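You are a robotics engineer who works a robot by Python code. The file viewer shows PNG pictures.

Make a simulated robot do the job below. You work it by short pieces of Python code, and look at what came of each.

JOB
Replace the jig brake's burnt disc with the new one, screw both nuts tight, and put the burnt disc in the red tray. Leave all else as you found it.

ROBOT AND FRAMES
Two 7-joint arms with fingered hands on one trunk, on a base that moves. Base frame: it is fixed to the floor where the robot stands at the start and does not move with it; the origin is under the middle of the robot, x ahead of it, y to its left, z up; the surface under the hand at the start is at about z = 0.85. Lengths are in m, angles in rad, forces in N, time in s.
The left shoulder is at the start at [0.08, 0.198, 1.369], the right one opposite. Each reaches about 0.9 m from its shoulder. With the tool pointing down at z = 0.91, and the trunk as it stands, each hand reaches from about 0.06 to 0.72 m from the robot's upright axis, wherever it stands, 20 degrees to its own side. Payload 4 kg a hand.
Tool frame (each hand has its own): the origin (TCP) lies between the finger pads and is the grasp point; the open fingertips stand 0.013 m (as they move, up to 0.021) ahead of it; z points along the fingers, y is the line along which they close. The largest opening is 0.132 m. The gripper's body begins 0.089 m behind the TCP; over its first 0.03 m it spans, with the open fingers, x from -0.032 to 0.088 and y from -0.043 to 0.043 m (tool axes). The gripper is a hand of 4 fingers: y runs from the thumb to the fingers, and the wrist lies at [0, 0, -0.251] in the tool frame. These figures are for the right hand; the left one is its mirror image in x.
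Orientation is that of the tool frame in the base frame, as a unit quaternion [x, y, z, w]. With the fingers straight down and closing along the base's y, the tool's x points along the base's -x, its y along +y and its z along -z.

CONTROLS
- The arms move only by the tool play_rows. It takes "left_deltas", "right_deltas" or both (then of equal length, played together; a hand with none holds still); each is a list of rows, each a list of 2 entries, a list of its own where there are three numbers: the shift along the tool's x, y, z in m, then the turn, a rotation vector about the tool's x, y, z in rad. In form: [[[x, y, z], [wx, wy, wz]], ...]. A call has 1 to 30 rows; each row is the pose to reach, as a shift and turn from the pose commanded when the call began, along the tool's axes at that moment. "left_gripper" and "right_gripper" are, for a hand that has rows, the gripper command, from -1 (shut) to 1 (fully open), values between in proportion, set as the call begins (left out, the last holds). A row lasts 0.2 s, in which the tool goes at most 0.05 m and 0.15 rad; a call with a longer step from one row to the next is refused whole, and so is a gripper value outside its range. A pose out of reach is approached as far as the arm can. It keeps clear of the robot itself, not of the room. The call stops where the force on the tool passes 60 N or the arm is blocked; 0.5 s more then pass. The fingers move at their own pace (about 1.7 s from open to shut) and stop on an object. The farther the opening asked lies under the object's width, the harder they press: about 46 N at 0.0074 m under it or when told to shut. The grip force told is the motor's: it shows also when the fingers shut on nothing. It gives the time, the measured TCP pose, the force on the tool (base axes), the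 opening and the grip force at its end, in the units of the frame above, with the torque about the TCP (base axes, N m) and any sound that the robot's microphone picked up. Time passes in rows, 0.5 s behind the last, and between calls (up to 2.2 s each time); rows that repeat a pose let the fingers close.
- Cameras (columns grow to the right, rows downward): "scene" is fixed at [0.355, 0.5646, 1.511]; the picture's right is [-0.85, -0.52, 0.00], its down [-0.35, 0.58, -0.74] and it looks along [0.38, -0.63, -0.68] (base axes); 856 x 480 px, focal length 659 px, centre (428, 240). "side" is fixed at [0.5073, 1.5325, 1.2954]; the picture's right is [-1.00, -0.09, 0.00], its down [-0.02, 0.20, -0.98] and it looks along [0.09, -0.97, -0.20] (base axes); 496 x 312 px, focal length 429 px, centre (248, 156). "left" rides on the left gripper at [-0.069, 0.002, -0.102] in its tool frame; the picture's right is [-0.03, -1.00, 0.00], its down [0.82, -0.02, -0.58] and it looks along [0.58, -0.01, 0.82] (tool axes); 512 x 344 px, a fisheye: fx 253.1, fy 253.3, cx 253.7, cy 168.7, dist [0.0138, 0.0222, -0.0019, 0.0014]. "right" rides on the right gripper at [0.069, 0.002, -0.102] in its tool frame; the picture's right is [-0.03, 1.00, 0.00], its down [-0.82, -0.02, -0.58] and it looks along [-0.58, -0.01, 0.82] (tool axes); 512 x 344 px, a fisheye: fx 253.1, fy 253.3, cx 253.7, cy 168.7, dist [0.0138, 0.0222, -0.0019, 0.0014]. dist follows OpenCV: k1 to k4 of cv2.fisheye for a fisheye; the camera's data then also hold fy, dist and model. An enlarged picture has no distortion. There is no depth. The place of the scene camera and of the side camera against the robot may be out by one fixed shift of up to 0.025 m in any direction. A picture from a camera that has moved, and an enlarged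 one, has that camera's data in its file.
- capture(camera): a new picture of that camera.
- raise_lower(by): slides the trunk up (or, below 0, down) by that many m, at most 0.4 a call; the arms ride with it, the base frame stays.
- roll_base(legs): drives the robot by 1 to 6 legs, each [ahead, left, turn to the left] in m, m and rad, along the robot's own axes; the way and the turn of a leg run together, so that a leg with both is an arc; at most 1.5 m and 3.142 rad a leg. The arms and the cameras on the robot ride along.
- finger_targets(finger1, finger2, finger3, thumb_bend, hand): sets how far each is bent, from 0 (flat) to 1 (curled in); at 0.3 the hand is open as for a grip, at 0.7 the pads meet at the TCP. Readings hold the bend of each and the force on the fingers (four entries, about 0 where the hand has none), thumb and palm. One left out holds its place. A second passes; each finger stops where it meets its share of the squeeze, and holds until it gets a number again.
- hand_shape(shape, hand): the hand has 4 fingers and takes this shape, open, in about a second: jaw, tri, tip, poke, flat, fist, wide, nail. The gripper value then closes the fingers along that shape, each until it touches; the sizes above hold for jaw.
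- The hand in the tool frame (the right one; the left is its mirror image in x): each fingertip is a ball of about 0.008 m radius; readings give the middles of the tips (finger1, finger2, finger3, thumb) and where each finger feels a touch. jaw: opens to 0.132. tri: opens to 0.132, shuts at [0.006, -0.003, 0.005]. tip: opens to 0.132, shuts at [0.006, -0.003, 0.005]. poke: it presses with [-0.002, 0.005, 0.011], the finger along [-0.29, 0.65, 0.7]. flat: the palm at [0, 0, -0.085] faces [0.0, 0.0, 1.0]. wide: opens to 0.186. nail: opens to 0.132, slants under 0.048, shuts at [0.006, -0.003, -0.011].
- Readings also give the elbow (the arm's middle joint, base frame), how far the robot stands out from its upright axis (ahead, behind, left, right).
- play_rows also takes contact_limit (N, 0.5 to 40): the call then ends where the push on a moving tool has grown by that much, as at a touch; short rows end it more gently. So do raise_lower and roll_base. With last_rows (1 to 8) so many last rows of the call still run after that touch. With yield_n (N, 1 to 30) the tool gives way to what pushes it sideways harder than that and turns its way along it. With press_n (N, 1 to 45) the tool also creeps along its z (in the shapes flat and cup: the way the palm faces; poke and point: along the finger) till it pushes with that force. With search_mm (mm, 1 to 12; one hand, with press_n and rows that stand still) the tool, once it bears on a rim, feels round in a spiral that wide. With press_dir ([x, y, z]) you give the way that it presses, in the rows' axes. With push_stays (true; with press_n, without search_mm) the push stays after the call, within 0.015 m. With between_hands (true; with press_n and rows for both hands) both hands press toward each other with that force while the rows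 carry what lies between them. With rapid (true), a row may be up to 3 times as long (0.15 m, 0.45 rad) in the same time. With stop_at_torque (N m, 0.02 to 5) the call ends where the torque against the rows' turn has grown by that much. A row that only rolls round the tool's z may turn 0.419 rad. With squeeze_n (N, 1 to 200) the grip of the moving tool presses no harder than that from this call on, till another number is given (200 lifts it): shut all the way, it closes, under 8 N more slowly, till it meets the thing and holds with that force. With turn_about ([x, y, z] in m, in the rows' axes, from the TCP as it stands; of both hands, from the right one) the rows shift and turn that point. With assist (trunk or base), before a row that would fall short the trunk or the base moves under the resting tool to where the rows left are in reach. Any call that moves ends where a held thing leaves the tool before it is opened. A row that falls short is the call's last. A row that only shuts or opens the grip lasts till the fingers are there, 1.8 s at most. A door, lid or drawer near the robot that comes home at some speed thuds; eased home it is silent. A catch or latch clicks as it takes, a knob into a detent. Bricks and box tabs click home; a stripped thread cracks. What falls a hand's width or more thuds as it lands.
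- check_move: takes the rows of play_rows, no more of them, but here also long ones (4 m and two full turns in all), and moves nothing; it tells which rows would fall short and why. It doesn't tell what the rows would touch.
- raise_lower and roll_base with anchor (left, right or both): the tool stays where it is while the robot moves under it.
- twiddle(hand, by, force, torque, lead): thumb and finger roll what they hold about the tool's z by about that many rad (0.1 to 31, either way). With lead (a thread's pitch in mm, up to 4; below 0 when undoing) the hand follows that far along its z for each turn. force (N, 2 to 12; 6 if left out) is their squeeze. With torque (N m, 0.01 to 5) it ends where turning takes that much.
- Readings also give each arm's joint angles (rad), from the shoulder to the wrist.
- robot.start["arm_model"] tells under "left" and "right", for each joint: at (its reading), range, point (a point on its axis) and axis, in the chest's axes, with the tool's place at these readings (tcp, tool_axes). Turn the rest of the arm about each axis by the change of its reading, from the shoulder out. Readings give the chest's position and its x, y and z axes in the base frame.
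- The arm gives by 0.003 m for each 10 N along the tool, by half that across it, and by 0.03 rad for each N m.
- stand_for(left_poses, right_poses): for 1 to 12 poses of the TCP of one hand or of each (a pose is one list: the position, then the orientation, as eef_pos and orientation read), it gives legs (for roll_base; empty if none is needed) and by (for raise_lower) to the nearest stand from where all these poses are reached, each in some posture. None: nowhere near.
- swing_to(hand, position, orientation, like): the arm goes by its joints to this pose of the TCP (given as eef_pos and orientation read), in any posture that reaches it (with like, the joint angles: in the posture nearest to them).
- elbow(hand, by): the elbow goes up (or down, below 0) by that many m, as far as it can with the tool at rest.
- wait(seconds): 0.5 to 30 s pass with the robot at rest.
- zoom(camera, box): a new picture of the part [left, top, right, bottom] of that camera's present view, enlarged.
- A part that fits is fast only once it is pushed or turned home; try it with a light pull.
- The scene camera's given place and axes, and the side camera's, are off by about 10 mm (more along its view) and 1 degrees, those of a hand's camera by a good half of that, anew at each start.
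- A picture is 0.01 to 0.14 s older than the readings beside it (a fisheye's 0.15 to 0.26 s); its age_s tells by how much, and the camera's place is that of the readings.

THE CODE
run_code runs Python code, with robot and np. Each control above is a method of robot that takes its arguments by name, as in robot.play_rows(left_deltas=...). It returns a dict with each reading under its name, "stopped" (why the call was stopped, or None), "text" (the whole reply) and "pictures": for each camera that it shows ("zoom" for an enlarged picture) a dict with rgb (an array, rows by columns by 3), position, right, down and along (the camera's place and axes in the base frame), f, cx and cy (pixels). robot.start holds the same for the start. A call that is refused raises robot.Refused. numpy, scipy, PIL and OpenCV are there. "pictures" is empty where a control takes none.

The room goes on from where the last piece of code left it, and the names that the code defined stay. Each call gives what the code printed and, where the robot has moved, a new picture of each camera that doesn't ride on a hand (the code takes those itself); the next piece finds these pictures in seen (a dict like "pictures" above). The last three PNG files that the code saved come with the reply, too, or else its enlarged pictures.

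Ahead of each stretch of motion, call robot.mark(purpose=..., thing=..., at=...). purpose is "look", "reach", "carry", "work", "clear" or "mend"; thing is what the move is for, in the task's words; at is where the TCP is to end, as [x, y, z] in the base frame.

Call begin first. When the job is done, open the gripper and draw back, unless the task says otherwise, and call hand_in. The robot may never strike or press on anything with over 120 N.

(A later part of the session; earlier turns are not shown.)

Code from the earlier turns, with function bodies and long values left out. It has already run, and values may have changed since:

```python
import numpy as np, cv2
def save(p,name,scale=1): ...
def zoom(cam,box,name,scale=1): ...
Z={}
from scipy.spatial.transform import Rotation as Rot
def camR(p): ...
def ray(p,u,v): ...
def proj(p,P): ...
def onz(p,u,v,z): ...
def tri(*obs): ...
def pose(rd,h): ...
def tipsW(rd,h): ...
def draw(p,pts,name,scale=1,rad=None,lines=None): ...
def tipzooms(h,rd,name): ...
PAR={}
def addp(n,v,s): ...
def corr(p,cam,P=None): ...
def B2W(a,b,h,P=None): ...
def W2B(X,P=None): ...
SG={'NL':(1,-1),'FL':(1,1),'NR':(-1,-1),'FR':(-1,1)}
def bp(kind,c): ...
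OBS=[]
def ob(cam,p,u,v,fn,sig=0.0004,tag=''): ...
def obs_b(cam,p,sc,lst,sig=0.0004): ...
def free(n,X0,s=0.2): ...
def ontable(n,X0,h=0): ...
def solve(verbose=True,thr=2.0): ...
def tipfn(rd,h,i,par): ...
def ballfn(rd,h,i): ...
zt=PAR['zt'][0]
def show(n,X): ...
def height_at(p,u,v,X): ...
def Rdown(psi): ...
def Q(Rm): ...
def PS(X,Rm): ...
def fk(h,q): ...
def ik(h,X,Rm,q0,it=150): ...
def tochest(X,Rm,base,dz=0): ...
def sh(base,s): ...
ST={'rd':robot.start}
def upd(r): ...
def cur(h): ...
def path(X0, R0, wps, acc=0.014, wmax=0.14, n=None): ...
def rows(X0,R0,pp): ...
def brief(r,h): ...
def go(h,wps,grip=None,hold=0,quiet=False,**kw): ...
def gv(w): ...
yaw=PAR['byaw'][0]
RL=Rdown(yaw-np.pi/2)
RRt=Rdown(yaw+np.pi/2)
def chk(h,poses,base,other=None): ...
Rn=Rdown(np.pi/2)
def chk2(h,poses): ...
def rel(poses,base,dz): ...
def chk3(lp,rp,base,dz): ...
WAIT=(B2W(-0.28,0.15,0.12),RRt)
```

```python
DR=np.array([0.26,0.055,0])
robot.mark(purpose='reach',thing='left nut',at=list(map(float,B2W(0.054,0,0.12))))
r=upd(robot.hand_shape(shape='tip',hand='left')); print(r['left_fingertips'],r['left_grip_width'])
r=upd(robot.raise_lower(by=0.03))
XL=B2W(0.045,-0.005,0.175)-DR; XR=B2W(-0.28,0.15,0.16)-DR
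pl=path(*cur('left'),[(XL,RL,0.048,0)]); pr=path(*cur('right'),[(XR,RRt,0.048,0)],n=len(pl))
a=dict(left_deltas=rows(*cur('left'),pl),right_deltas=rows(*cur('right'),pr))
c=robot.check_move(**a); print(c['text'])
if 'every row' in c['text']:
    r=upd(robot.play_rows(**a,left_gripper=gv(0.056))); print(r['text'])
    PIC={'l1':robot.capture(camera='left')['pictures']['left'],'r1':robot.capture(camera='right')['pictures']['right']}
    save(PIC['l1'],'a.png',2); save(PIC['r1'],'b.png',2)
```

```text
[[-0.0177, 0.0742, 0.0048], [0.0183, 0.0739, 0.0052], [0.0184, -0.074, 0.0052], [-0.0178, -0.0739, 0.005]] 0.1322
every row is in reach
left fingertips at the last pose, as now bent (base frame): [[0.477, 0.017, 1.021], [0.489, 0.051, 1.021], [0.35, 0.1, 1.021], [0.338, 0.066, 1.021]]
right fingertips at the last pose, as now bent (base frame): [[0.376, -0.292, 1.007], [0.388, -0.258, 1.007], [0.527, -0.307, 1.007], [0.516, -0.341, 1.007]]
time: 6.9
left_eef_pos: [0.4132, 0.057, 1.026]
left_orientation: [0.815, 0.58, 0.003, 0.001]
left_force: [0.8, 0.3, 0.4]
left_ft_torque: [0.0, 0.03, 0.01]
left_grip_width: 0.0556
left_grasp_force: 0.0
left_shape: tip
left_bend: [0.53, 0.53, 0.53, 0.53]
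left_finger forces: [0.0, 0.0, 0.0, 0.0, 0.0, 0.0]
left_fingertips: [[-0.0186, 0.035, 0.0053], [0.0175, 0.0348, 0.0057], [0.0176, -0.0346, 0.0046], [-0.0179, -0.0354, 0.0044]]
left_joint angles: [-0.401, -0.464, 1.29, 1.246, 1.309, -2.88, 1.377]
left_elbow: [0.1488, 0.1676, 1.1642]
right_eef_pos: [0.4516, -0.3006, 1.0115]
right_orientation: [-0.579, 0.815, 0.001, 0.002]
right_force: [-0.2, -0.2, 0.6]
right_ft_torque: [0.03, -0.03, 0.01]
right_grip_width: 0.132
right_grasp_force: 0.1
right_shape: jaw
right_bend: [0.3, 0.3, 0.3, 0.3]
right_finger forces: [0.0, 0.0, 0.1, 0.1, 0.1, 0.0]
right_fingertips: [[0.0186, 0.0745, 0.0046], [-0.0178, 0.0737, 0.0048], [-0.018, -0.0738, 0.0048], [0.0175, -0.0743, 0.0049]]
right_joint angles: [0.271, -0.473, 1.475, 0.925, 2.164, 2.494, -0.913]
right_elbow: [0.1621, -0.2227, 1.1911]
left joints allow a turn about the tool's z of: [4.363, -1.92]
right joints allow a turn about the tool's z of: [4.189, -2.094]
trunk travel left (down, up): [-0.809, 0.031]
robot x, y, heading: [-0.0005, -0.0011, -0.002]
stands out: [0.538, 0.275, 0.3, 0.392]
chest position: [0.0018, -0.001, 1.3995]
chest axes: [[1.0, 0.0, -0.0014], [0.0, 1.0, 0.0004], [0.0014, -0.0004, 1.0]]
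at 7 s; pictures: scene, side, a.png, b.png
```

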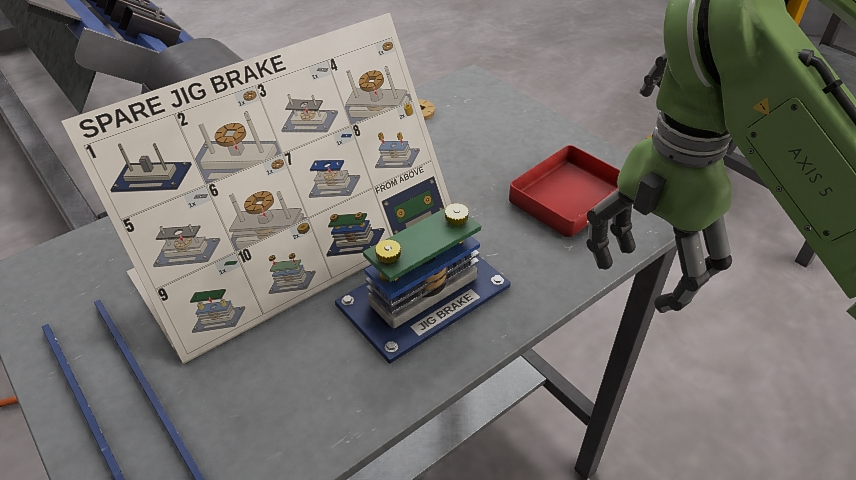

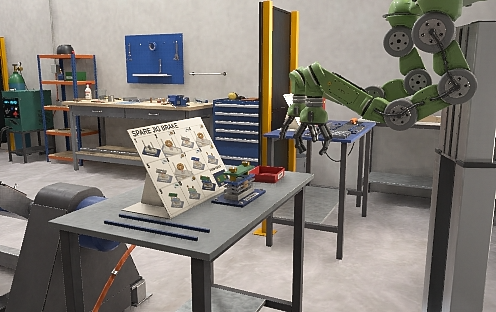

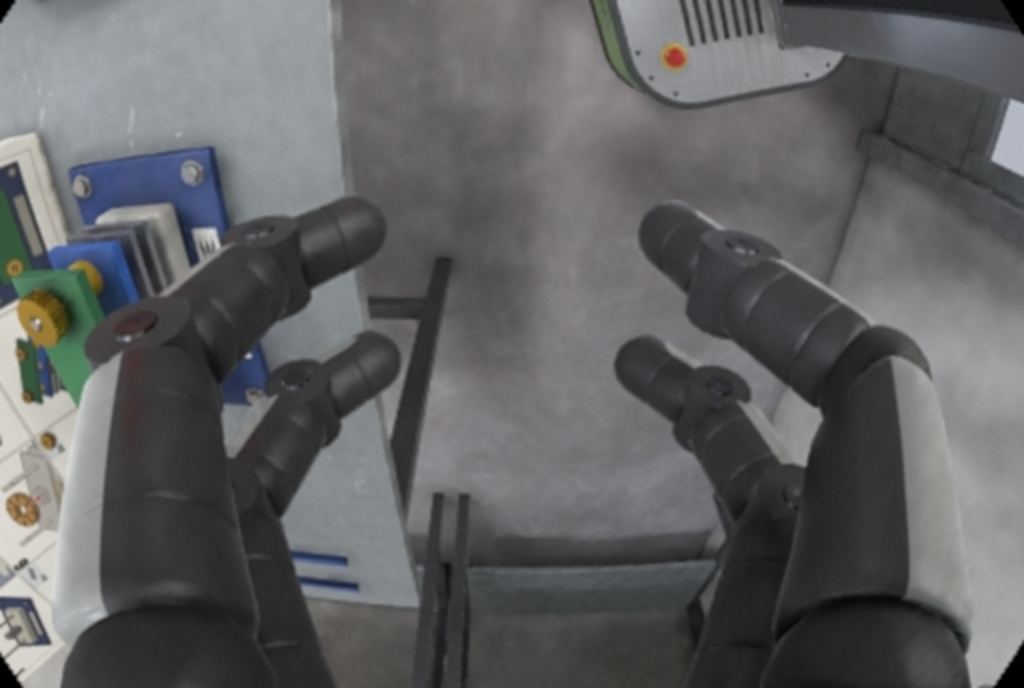

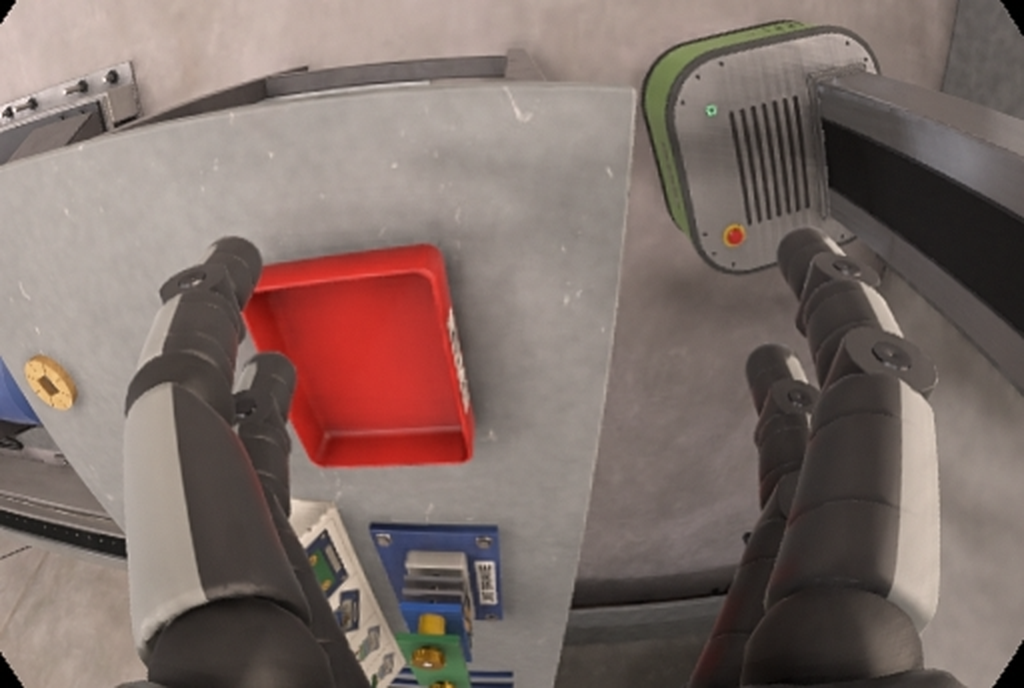

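```python
Z['sc2']=zoom('scene',[330,195,520,365],'a.png',1.8)
Z['l1']=zoom('left',[0,65,130,205],'b.png',2)
Z['r1']=zoom('right',[170,250,270,344],'c.png',2)
Z['sd2']=zoom('side',[210,160,270,210],'sd2.png',2.5)
Z['r1d']=zoom('right',[0,165,50,215],'r1d.png',1.5)
RD1=dict(ST['rd'])
```

```text
at 7 s; pictures: c.png, sd2.png, r1d.png
```

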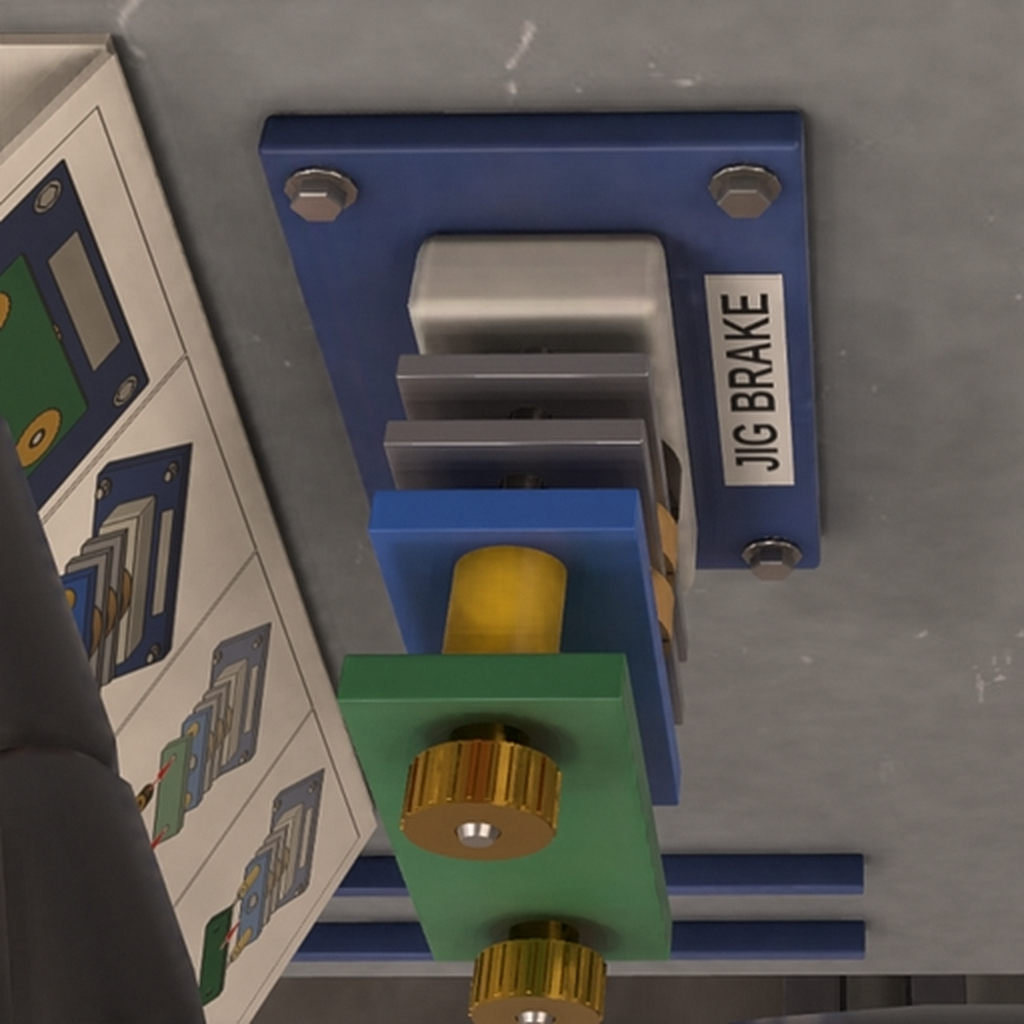

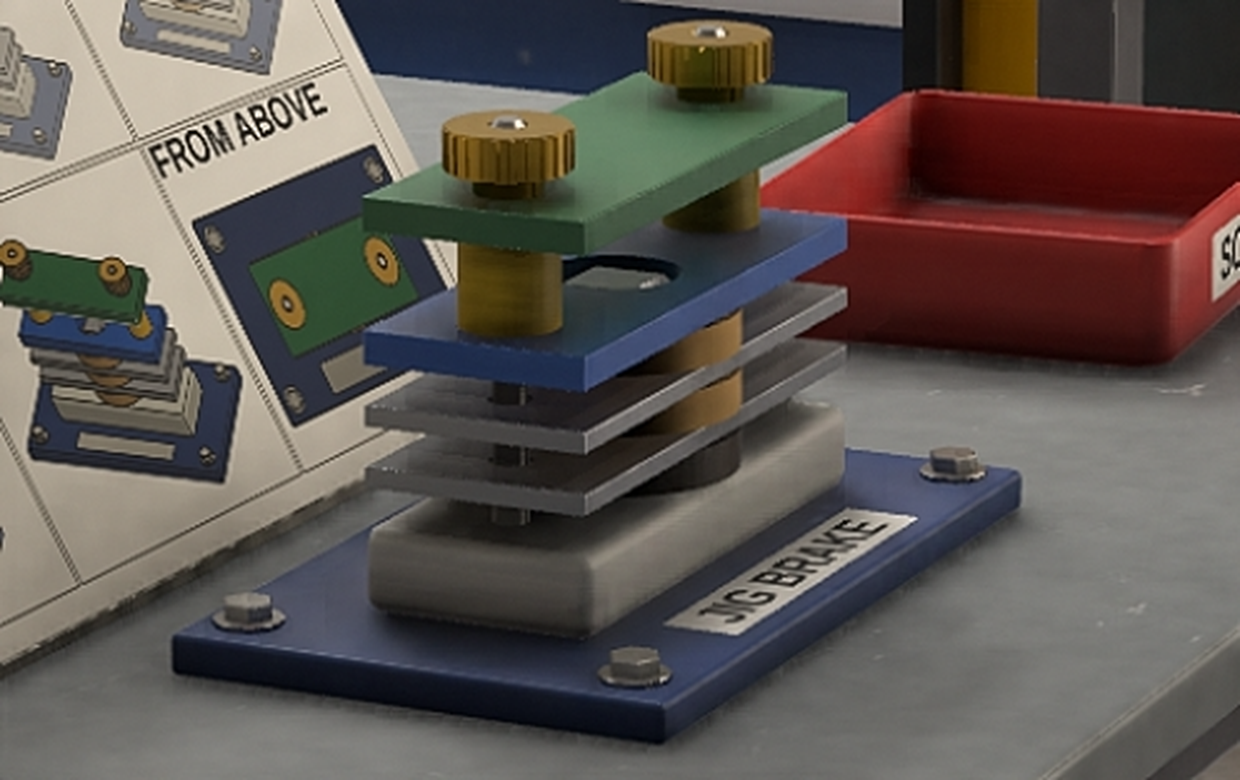

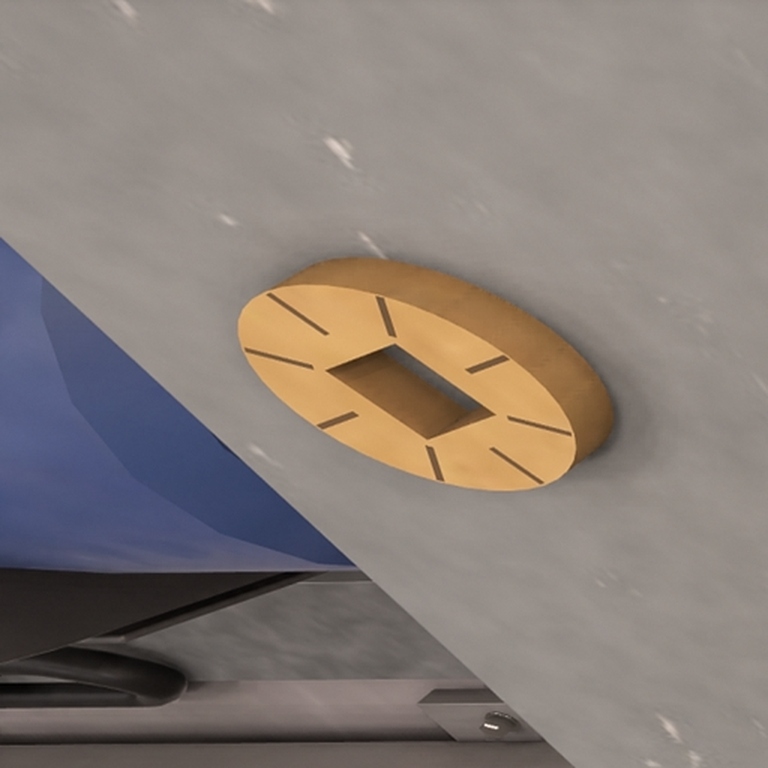

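View /workdir/runs/start0/sd2.png

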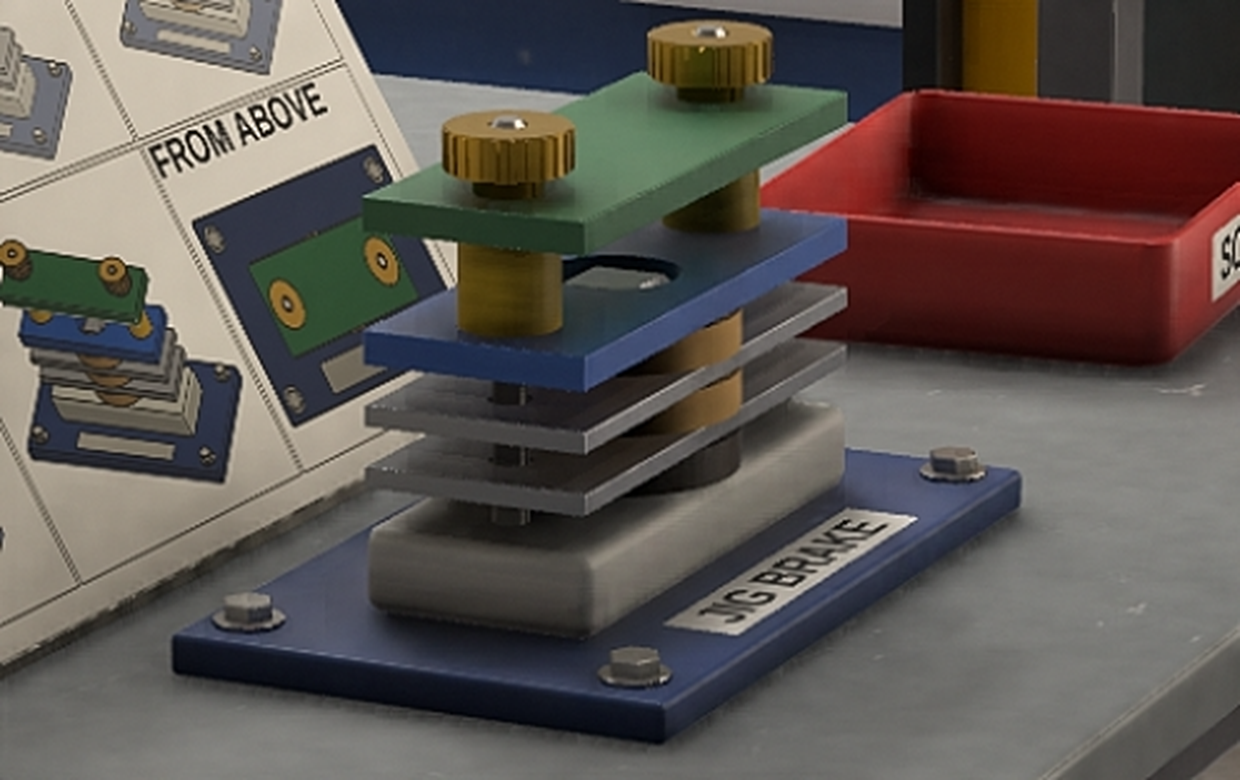

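View /workdir/runs/start0/a.png

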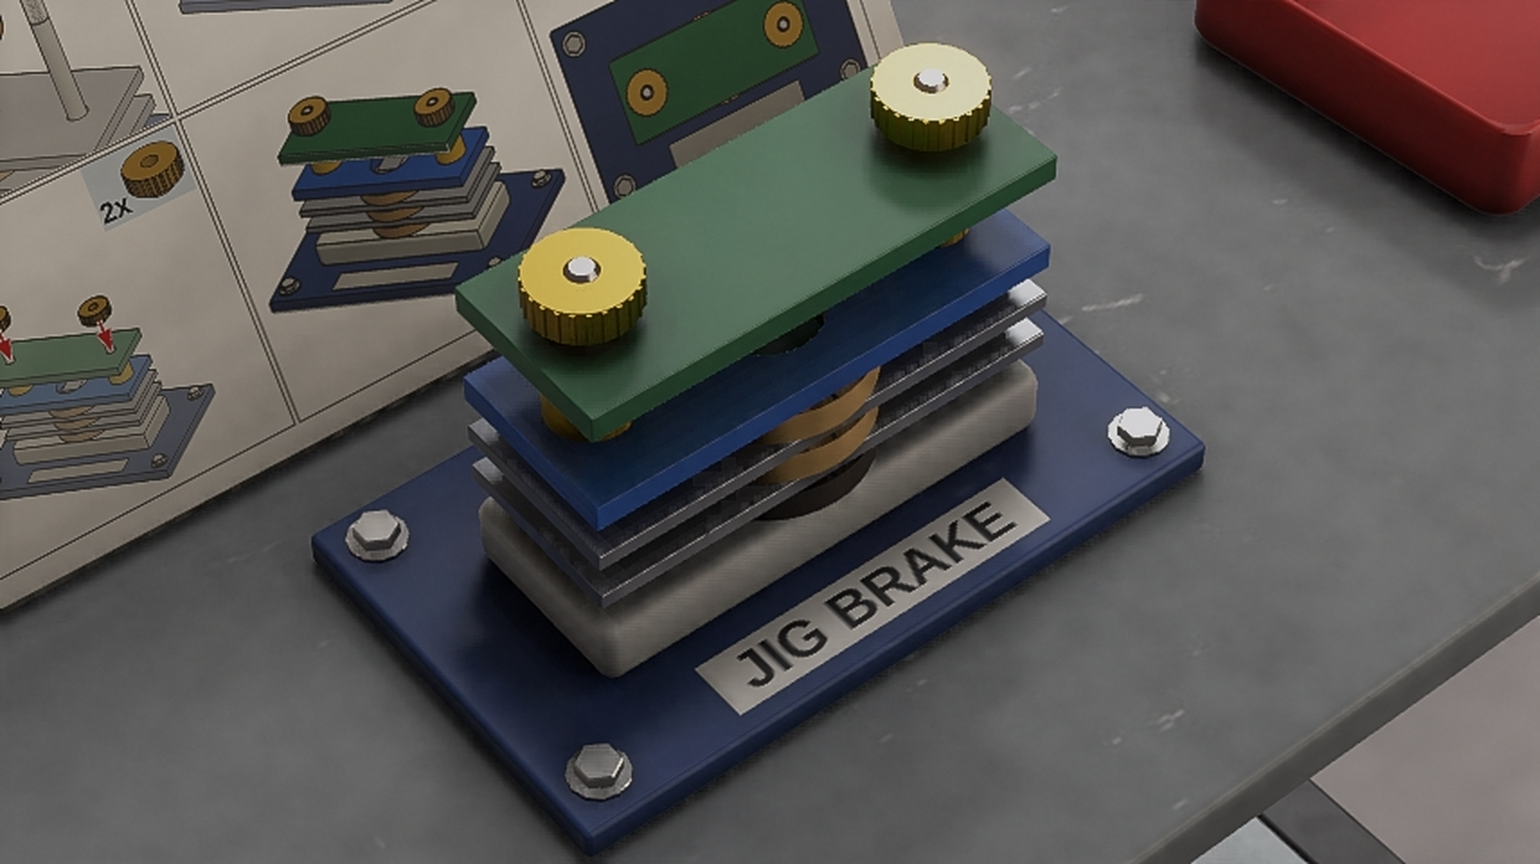

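View /workdir/runs/start0/b.png

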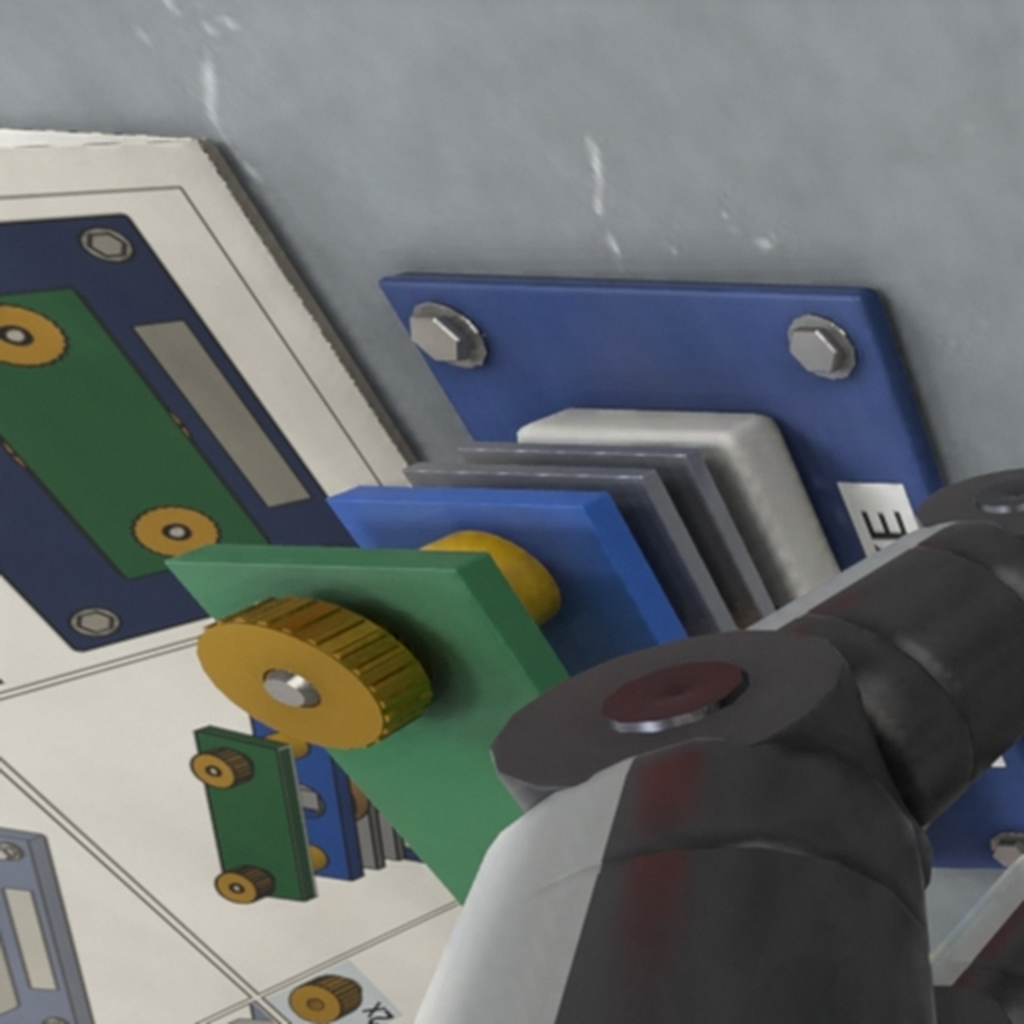

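```python
obs_b('scene',Z['sc2'],1.8,[('stud','L',581,267),('stud','R',931,77),('bolt','NL',599,760),('bolt','FL',376,526),('bolt','NR',1141,421),('gt','NL',592,421),('gb','NL',594,443),('gt','FL',456,290),('gb','FL',458,311),('gt','NR',1056,157),('gb','NR',1055,178),('bt','NL',598,508),('bb','NL',600,531),('bt','FL',464,379),('bb','FL',466,400),('bt','NR',1050,246),('bb','NR',1048,267),('s2t','NL',601,557),('s2b','NL',602,570),('s2t','FL',468,428),('s2t','NR',1046,294),('s1t','NL',604,595),('s1b','NL',605,607),('s1t','FL',472,467),('s1t','NR',1043,334),('baseb','NL',590,857),('baset','FL',312,540),('baset','NR',1204,446)],0.0004)
obs_b('side',Z['sd2'],2.5,[('stud','R',711,28)],0.0004)
obs_b('left',Z['l1'],2,[('stud','R',286,688),('bolt','FR',434,332),('bolt','NR',814,350),('gt','FR',165,563),('gb','FR',213,545),('gt','NR',459,569),('gb','NR',489,553),('bt','FR',326,499),('bb','FR',363,486),('bt','NR',584,504),('bb','NR',607,492),('s2t','FR',403,470),('s2t','NR',642,477),('s2b','NR',655,469),('s1t','FR',458,450),('s1t','NR',685,455),('s1b','NR',697,448),('baset','FR',380,281)])
obs_b('right',Z['r1'],2,[('stud','R',478,838),('bolt','FR',317,208),('bolt','NR',746,204),('bolt','NL',772,568),('gt','FR',338,701),('gb','FR',345,656),('gt','NR',621,698),('gb','NR',626,653),('gt','FL',438,961),('gt','NL',668,960),('bt','FR',369,531),('bb','FR',373,491),('bt','NR',636,529),('bb','NR',639,490),('bt','NL',678,805),('s2t','FR',384,443),('s2b','FR',387,421),('s2t','NR',643,441),('s2b','NR',644,420),('s1t','FR',397,376),('s1b','FR',400,355),('s1t','NR',647,374),('s1b','NR',648,354),('baset','FR',259,152),('baseb','FR',267,115),('baseb','NR',803,111)])
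ob('right',Z['r1d'],395/1.5,344/1.5,free('ndisc_c',None),0.0005,'ndisc')
sd=solve()
def report():
    for n in PAR: print(n,PAR[n],sd[n])
report()
robot.mark(purpose='reach',thing='left nut',at=list(map(float,B2W(0.045,-0.005,0.175))))
r=upd(robot.roll_base(legs=[[0.26,0.055,0.0]])); print(r['text'])
```

```text
res 34 left:boltNL 0.85 mm
  res 36 left:boltNR 2.05 mm
  res 43 left:btNL 1.81 mm
  res 52 left:s2tNR 0.96 mm
  res 60 right:s1bFR 2.39 mm
  res 77 leftf_shell1 0.79 mm
  res 84 rightf_pin0 0.5 mm
  res 86 rightf_pin2 0.44 mm
  res 87 rightf_pin3 0.6 mm
  res 89 rightf_shell1 0.5 mm
  res 90 rightf_shell2 0.61 mm
  res 97 sceneleft1 2.26 mm
  res 149 left:boltFR 1.62 mm
rms 0.8355664542708081
scene_t [ 0.0034 -0.0009  0.013 ] [0.0016 0.0014 0.0013]
scene_r [0.0213 0.0074 0.0057] [0.0016 0.0019 0.0012]
side_t [ 0.0053 -0.0021  0.0061] [0.0027 0.0028 0.0032]
side_r [-0.0075 -0.0032  0.0001] [0.0019 0.0018 0.0019]
left_t [-0.0006  0.0029  0.0086] [0.0002 0.0005 0.0005]
left_r [ 0.0023 -0.0017 -0.0024] [0.0019 0.0006 0.0009]
right_t [-0.0057  0.0019 -0.0004] [0.0002 0.0004 0.0005]
right_r [-0.0097 -0.0075  0.0061] [0.0007 0.0009 0.0008]
bxy [0.6647 0.0711] [0.0003 0.0002]
byaw [-0.3392] [0.0011]
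zt [0.8517] [0.0008]
Ba [0.0868] [0.0002]
Bb [0.0469] [0.0002]
hbolt [0.0146] [0.0005]
La [0.0984] [0.0004]
Lb [0.0591] [0.0003]
hb [0.0081] [0.0007]
Pa [0.0693] [0.0001]
Pb [0.0267] [0.0001]
Sa [0.0522] [0.0003]
hs [0.1201] [0.0005]
gt [0.1035] [0.0005]
gb [0.0963] [0.0005]
bt [0.0737] [0.0005]
bb [0.0662] [0.0005]
s2t [0.0569] [0.0005]
s2b [0.0524] [0.0005]
s1t [0.0428] [0.0005]
s1b [0.0384] [0.0005]
f_pin [ 0.0085 -0.005  -0.0233] [0.0006 0.0006 0.0009]
f_shell [ 0.0079 -0.0008 -0.0063] [0.0005 0.0007 0.0011]
f_ball [-0.0012 -0.0001 -0.0016] [0.0006 0.0006 0.001 ]
tabNR [ 0.3819 -0.3117] [0.0012 0.0019]
scr1 [ 0.4071 -0.2753] [0.0007 0.0012]
chartL [0.8509 0.3127] [0.0012 0.0017]
chartR [ 0.7046 -0.078 ] [0.0019 0.0011]
r1far [1.0332 0.3661 0.8609] [0.0018 0.002  0.0017]
r2far [1.0114 0.3063 0.8609] [0.0017 0.0021 0.0017]
ndisc_c [ 0.8948 -0.3044  0.8587] [0.0011 0.0006 0.0009]
time: 9.7
left_eef_pos: [0.6685, 0.1145, 1.026]
left_orientation: [0.814, 0.581, 0.002, 0.002]
left_force: [0.7, -0.7, 0.2]
left_ft_torque: [0.0, -0.03, 0.0]
left_grip_width: 0.0556
left_grasp_force: 0.1
left_shape: tip
left_bend: [0.53, 0.53, 0.53, 0.53]
left_finger forces: [0.0, 0.0, 0.1, 0.1, 0.0, 0.1]
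left_fingertips: [[-0.0186, 0.035, 0.0053], [0.0175, 0.0348, 0.0057], [0.0176, -0.0346, 0.0046], [-0.0179, -0.0354, 0.0044]]
left_joint angles: [-0.401, -0.468, 1.292, 1.248, 1.311, -2.88, 1.379]
left_elbow: [0.4009, 0.2252, 1.1655]
right_eef_pos: [0.7072, -0.2428, 1.0126]
right_orientation: [-0.58, 0.814, 0.001, 0.0]
right_force: [1.4, -0.3, 0.4]
right_ft_torque: [0.02, 0.0, -0.03]
right_grip_width: 0.132
right_grasp_force: 0.0
right_shape: jaw
right_bend: [0.3, 0.3, 0.3, 0.3]
right_finger forces: [0.0, 0.1, 0.0, 0.0, 0.1, 0.0]
right_fingertips: [[0.0186, 0.0745, 0.0046], [-0.0178, 0.0737, 0.0048], [-0.018, -0.0738, 0.0048], [0.0175, -0.0743, 0.0049]]
right_joint angles: [0.271, -0.475, 1.477, 0.927, 2.164, 2.494, -0.913]
right_elbow: [0.4165, -0.1646, 1.1895]
trunk travel left (down, up): [-0.81, 0.03]
robot x, y, heading: [0.2529, 0.0545, 0.001]
stands out: [0.539, 0.275, 0.3, 0.392]
chest position: [0.2595, 0.0561, 1.4005]
chest axes: [[1.0, 0.0031, -0.0025], [-0.0031, 1.0, 0.0003], [0.0025, -0.0003, 1.0]]
at 10 s; pictures: scene, side
```

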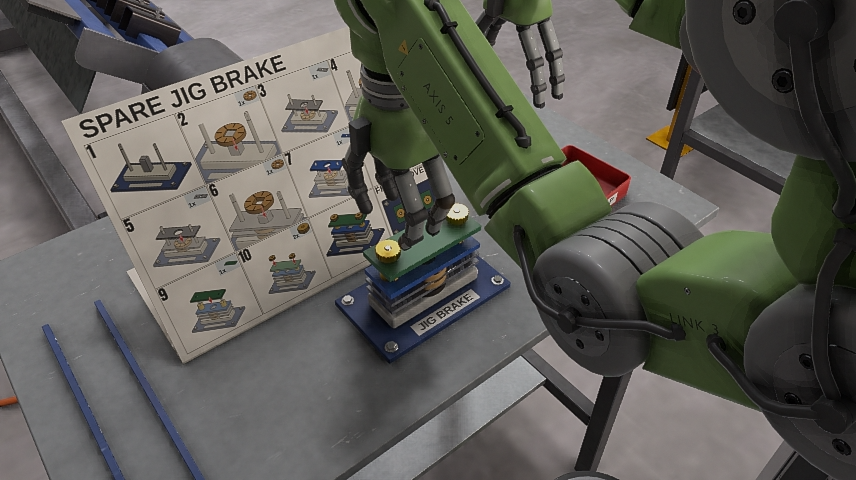

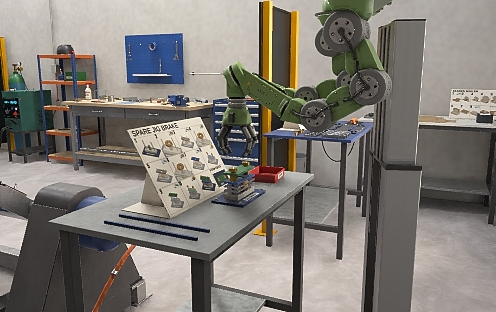

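```python
def model_lines(parts=('g','b','s2','s1')):
    Ls=[]
    for k in parts:
        for s in 'tb': Ls.append([bp(k+s,c)(PAR) for c in ['NL','FL','FR','NR','NL']])
    return Ls
def circ(X,r,n=40): return [X+r*np.array([np.cos(t),np.sin(t),0]) for t in np.linspace(0,2*np.pi,n)]
def model_pts(): return [bp('stud',c)(PAR) for c in 'LR']+[bp('bolt',c)(PAR) for c in SG]
Z['l2']=zoom('left',[160,0,350,190],'a.png',2)
draw(corr(Z['l2'],'left'),model_pts(),'b.png',2,lines=model_lines(('g',)))
Z['r2']=zoom('right',[280,230,400,344],'c.png',2)
RD2=dict(ST['rd'])
```

```text
at 10 s; pictures: a.png, b.png, c.png
```

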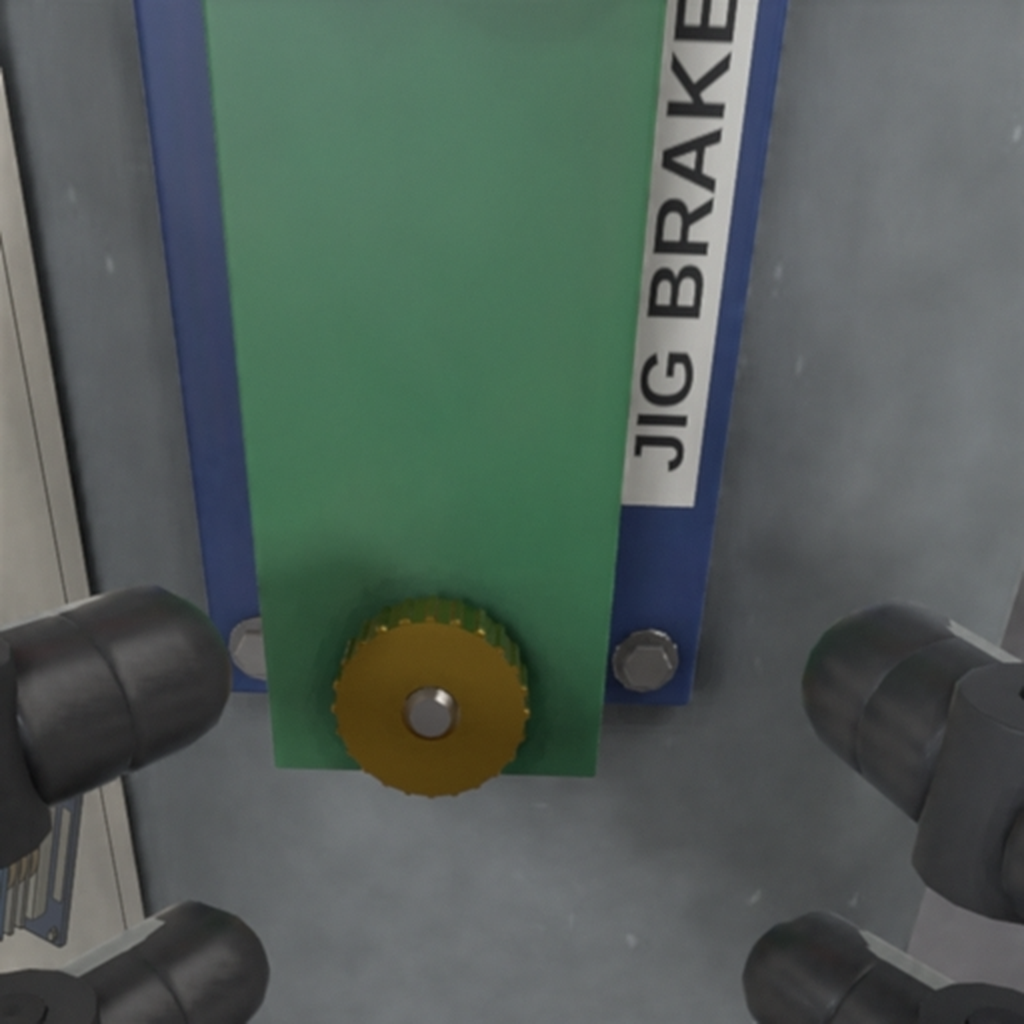

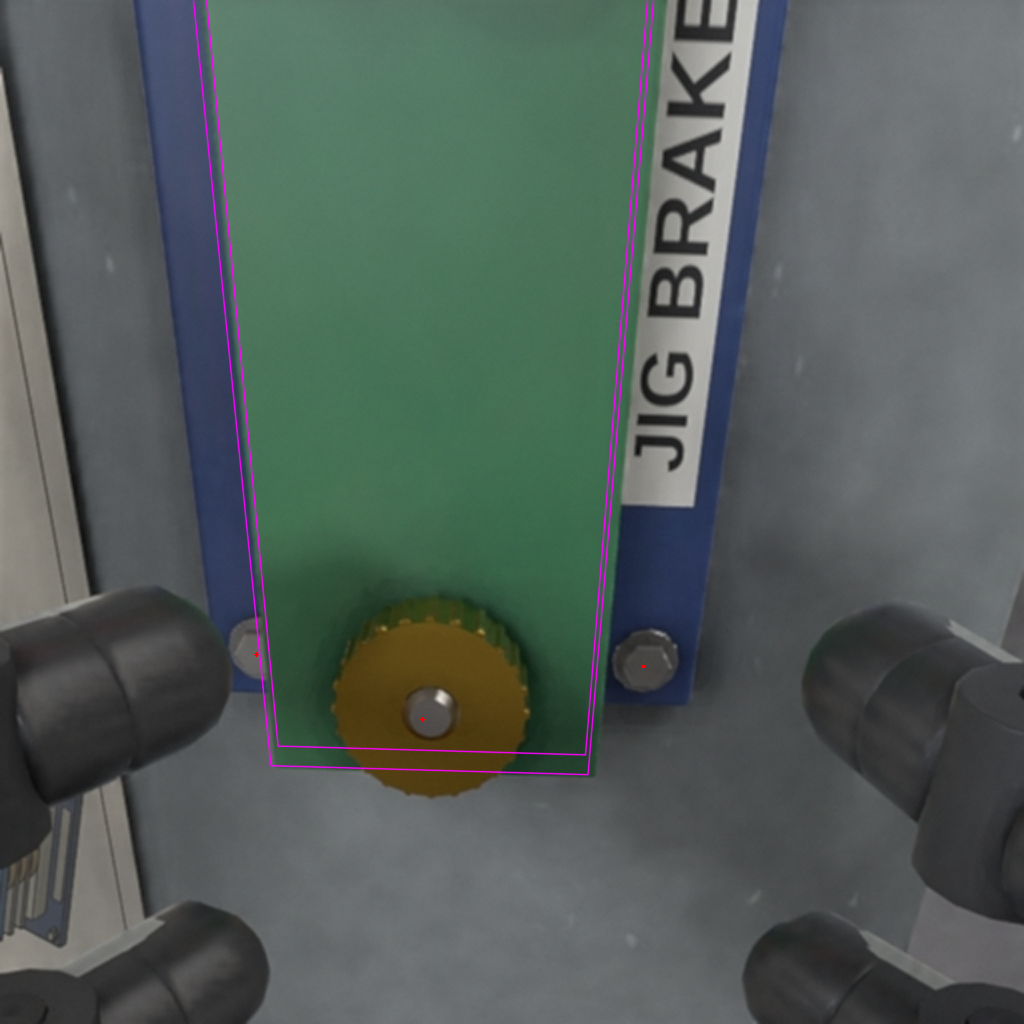

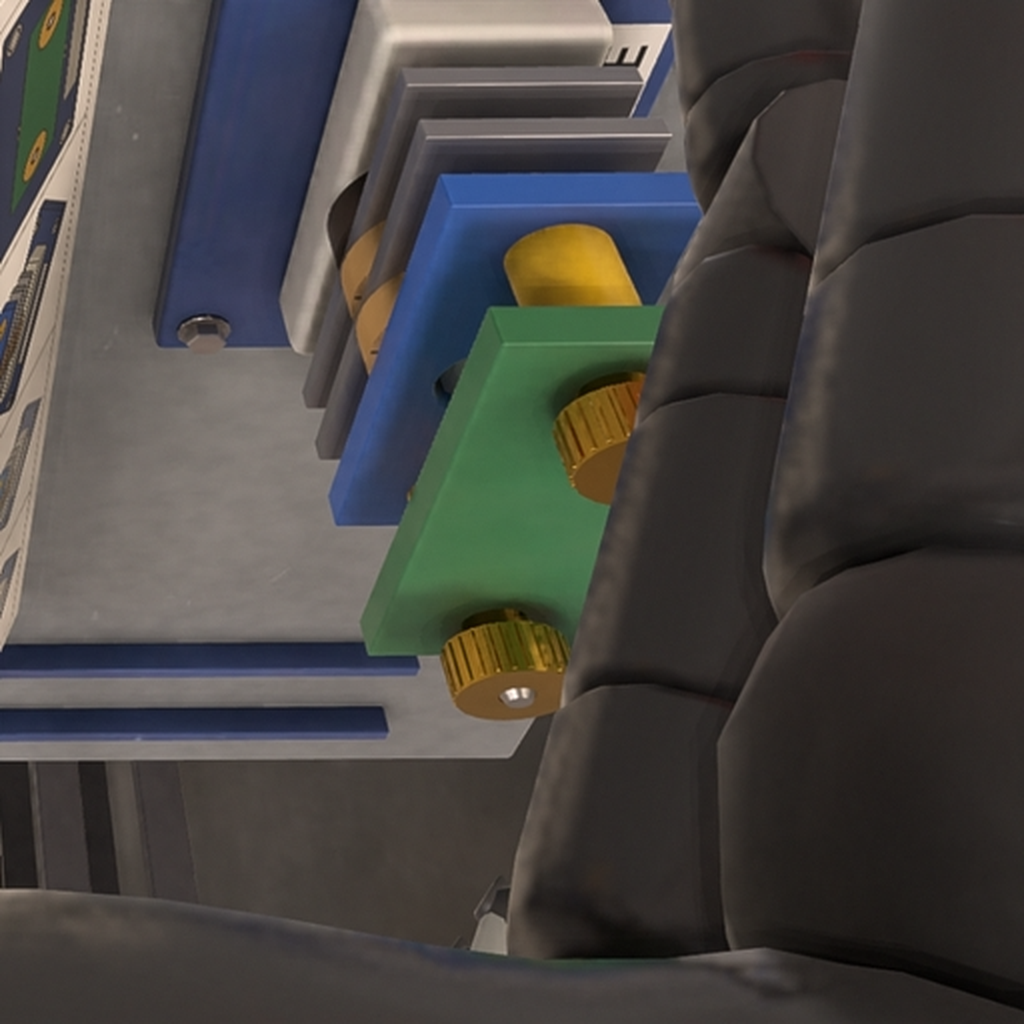

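```python
obs_b('left',Z['l2'],2,[('stud','L',431,714),('gt','FL',274,768),('gt','NL',596,777),('bolt','NL',646,668)],0.0002)
obs_b('right',Z['r2'],2,[('stud','L',517,701),('gt','FR',500,343),('gb','FR',490,307),('gt','FL',368,655),('bt','FR',450,207),('bb','FR',442,174),('bt','FL',335,525),('s2t','FR',426,138),('s2b','FR',421,120),('s2t','NR',671,135),('s2b','NR',662,118),('s1t','FR',408,85),('s1b','FR',403,68),('s1t','NR',643,83),('s1t','FL',306,407),('s2t','FL',319,459),('bolt','FL',206,342)])
OBS[:]=[o for i,o in enumerate(OBS) if i not in (36,43,60,149)]
sd=solve(); 
for n in ['left_t','left_r','right_t','right_r','bxy','byaw','zt','Sa','hs','gt','Pa','Pb']: print(n,PAR[n],sd[n])
z=zoom('side',[212,112,272,172],'a.png',2.5)
draw(corr(z,'side'),list(tipsW(ST['rd'],'left'))+model_pts(),'a.png',2.5,0.008)
z=zoom('scene',[335,170,475,270],'b.png',1.5)
draw(corr(z,'scene'),list(tipsW(ST['rd'],'left'))+model_pts(),'b.png',1.5,0.008)
```

```text
res 34 left:boltNL 1.04 mm
  res 40 left:gtNR 0.83 mm
  res 45 left:btNR 1.0 mm
  res 55 left:basetNR 2.09 mm
  res 56 right:boltNR 1.45 mm
  res 57 right:boltFR 1.03 mm
  res 61 right:s2bFR 1.14 mm
  res 62 right:s2tFR 1.07 mm
  res 64 right:btFR 1.27 mm
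  res 74 leftf_shell1 0.67 mm
  res 75 leftf_shell2 0.5 mm
  res 81 rightf_pin0 0.94 mm
  res 82 rightf_pin1 0.81 mm
  res 83 rightf_pin2 0.66 mm
  res 84 rightf_pin3 0.53 mm
  res 87 rightf_shell2 0.51 mm
  res 93 sceneleft0 2.52 mm
  res 94 sceneleft1 3.06 mm
  res 165 right:boltNL 0.84 mm
  res 189 left:studL 0.79 mm
  res 191 left:gtNL 0.51 mm
rms 0.8581401792663156
left_t [-0.0006  0.0032  0.0092] [0.0002 0.0004 0.0005]
left_r [ 0.001  -0.0012 -0.0031] [0.0016 0.0007 0.0006]
right_t [-0.0052  0.0018  0.0002] [0.0002 0.0004 0.0005]
right_r [-0.0092 -0.0054  0.0102] [0.0007 0.0008 0.0006]
bxy [0.6641 0.0714] [0.0002 0.0002]
byaw [-0.3383] [0.0009]
zt [0.852] [0.0008]
Sa [0.0521] [0.0003]
hs [0.1198] [0.0005]
gt [0.1035] [0.0005]
Pa [0.0695] [0.0001]
Pb [0.0267] [0.0001]
at 10 s; pictures: a.png, b.png
```

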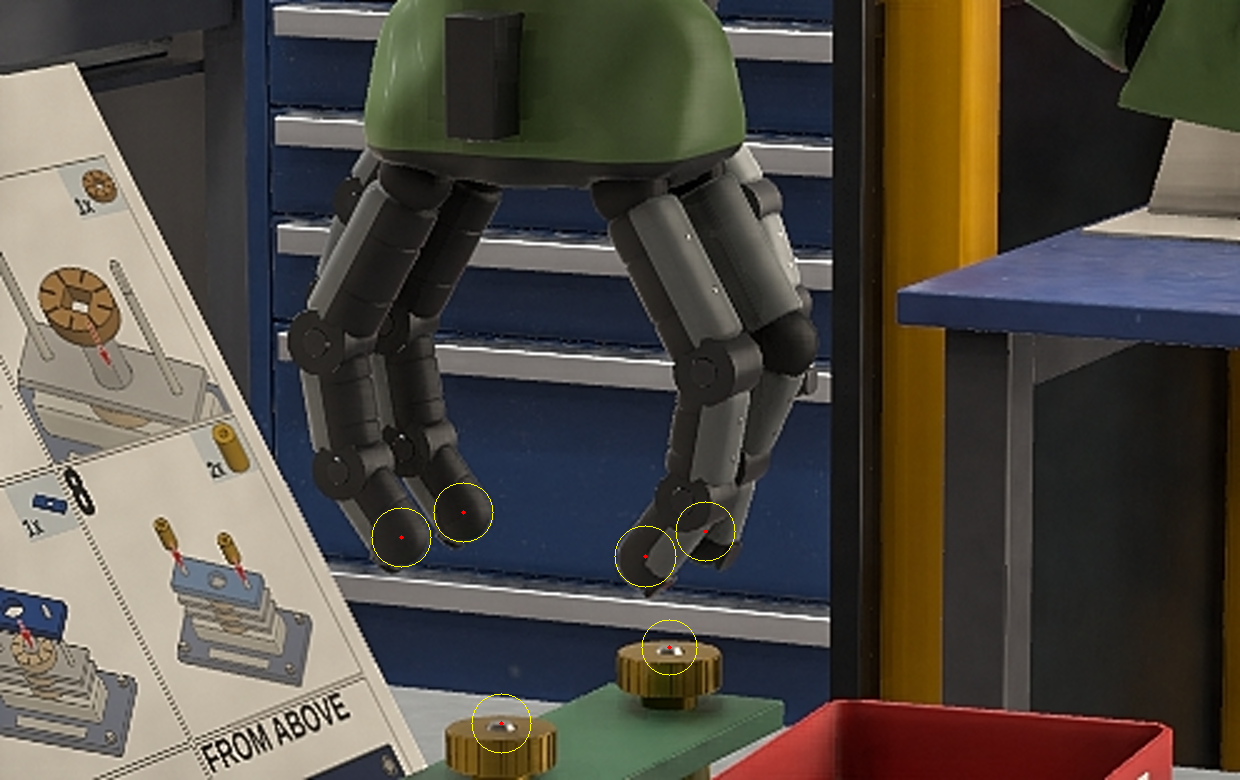

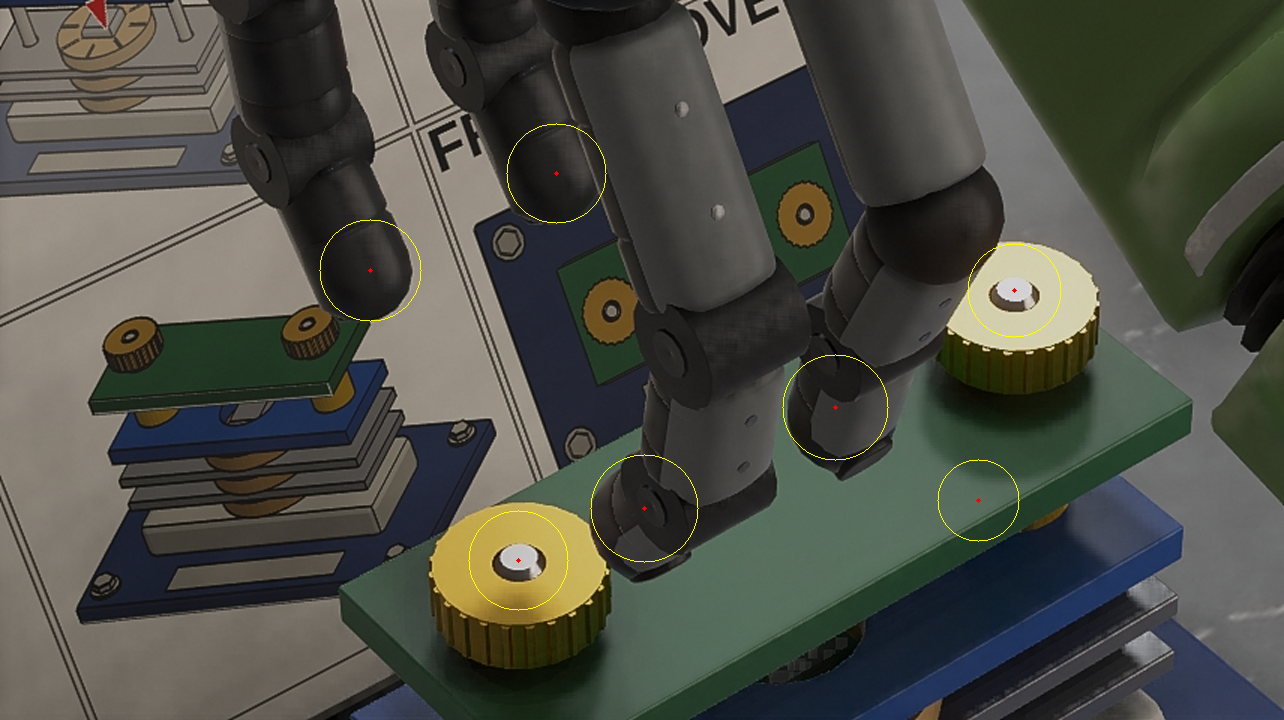

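```python
def wrapview(o):
    cam,p,u,v,fn,sig,tag=o
    if cam not in('left','right') or 'f_' in tag or tag.endswith('*'): return o
    key='v_%s_%.4f_%.4f_%.4f'%(cam,*p['position']); c=np.array(p['position'],float)
    if key not in PAR: addp(key,np.zeros(6),np.array([0.0005]*3+[0.002]*3))
    def g(P,fn=fn,key=key,c=c):
        X=fn(P); w=P[key]; d=X-c
        return X+w[:3]+np.array([w[4]*d[2]-w[5]*d[1],w[5]*d[0]-w[3]*d[2],w[3]*d[1]-w[4]*d[0]])
    return (cam,p,u,v,g,sig,tag+'*')
def resolve():
    global sd,zt,yaw,RL,RRt
    OBS[:]=[wrapview(o) for o in OBS]; sd=solve(thr=2.5)
    zt=PAR['zt'][0]; yaw=PAR['byaw'][0]; RL=Rdown(yaw-np.pi/2); RRt=Rdown(yaw+np.pi/2)
    for n in PAR:
        if n in ['left_t','left_r','right_t','right_r','bxy','byaw','zt','Sa','hs','gt','gb','Pa','Pb'] or n.startswith('v_'): print(n,PAR[n],sd[n])
resolve()
```

```text
res 74 leftf_shell1 0.72 mm
  res 81 rightf_pin0 0.52 mm
  res 84 rightf_pin3 0.52 mm
  res 87 rightf_shell2 0.53 mm
  res 189 left:studL* 0.72 mm
rms 0.6729982561526324
left_t [-0.0007  0.0021  0.0089] [0.0004 0.0006 0.0007]
left_r [ 0.0012 -0.0026 -0.0023] [0.0022 0.0022 0.0013]
right_t [-0.0049  0.0008 -0.0003] [0.0004 0.0006 0.0007]
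right_r [-0.0082 -0.0023  0.0061] [0.0018 0.0022 0.0013]
bxy [0.6645 0.0703] [0.0004 0.0004]
byaw [-0.3402] [0.0013]
zt [0.8517] [0.0008]
Pa [0.0696] [0.0001]
Pb [0.0267] [0.0001]
Sa [0.0521] [0.0003]
hs [0.1198] [0.0005]
gt [0.1034] [0.0005]
gb [0.0961] [0.0005]
v_left_0.6659_0.2586_1.0818 [ 0.0004  0.0002 -0.0009  0.0002 -0.001   0.0025] [0.0006 0.0005 0.0007 0.0017 0.002  0.0023]
v_right_0.3688_-0.1357_1.0822 [-0.     -0.0001 -0.0001 -0.0005  0.0013  0.0004] [0.0005 0.0005 0.0005 0.0016 0.0017 0.0015]
v_left_0.3899_-0.0089_1.1283 [-0.0004  0.0002 -0.0001  0.0003  0.0007  0.0013] [0.0006 0.0005 0.0005 0.0018 0.0017 0.002 ]
v_right_0.4276_-0.3652_1.1120 [ 0.0003 -0.0001  0.      0.0004 -0.0009 -0.0021] [0.0005 0.0005 0.0004 0.0016 0.0017 0.0016]
v_left_0.6460_0.0489_1.1275 [-0.0012  0.      0.0001  0.0003 -0.0006  0.0001] [0.0007 0.0004 0.0005 0.0017 0.002  0.0019]
v_right_0.6842_-0.3072_1.1134 [ 0.0001  0.0001  0.0003  0.0016  0.0003 -0.0021] [0.0005 0.0005 0.0005 0.0017 0.0017 0.0017]
at 10 s; pictures: none, as the robot has not moved
```

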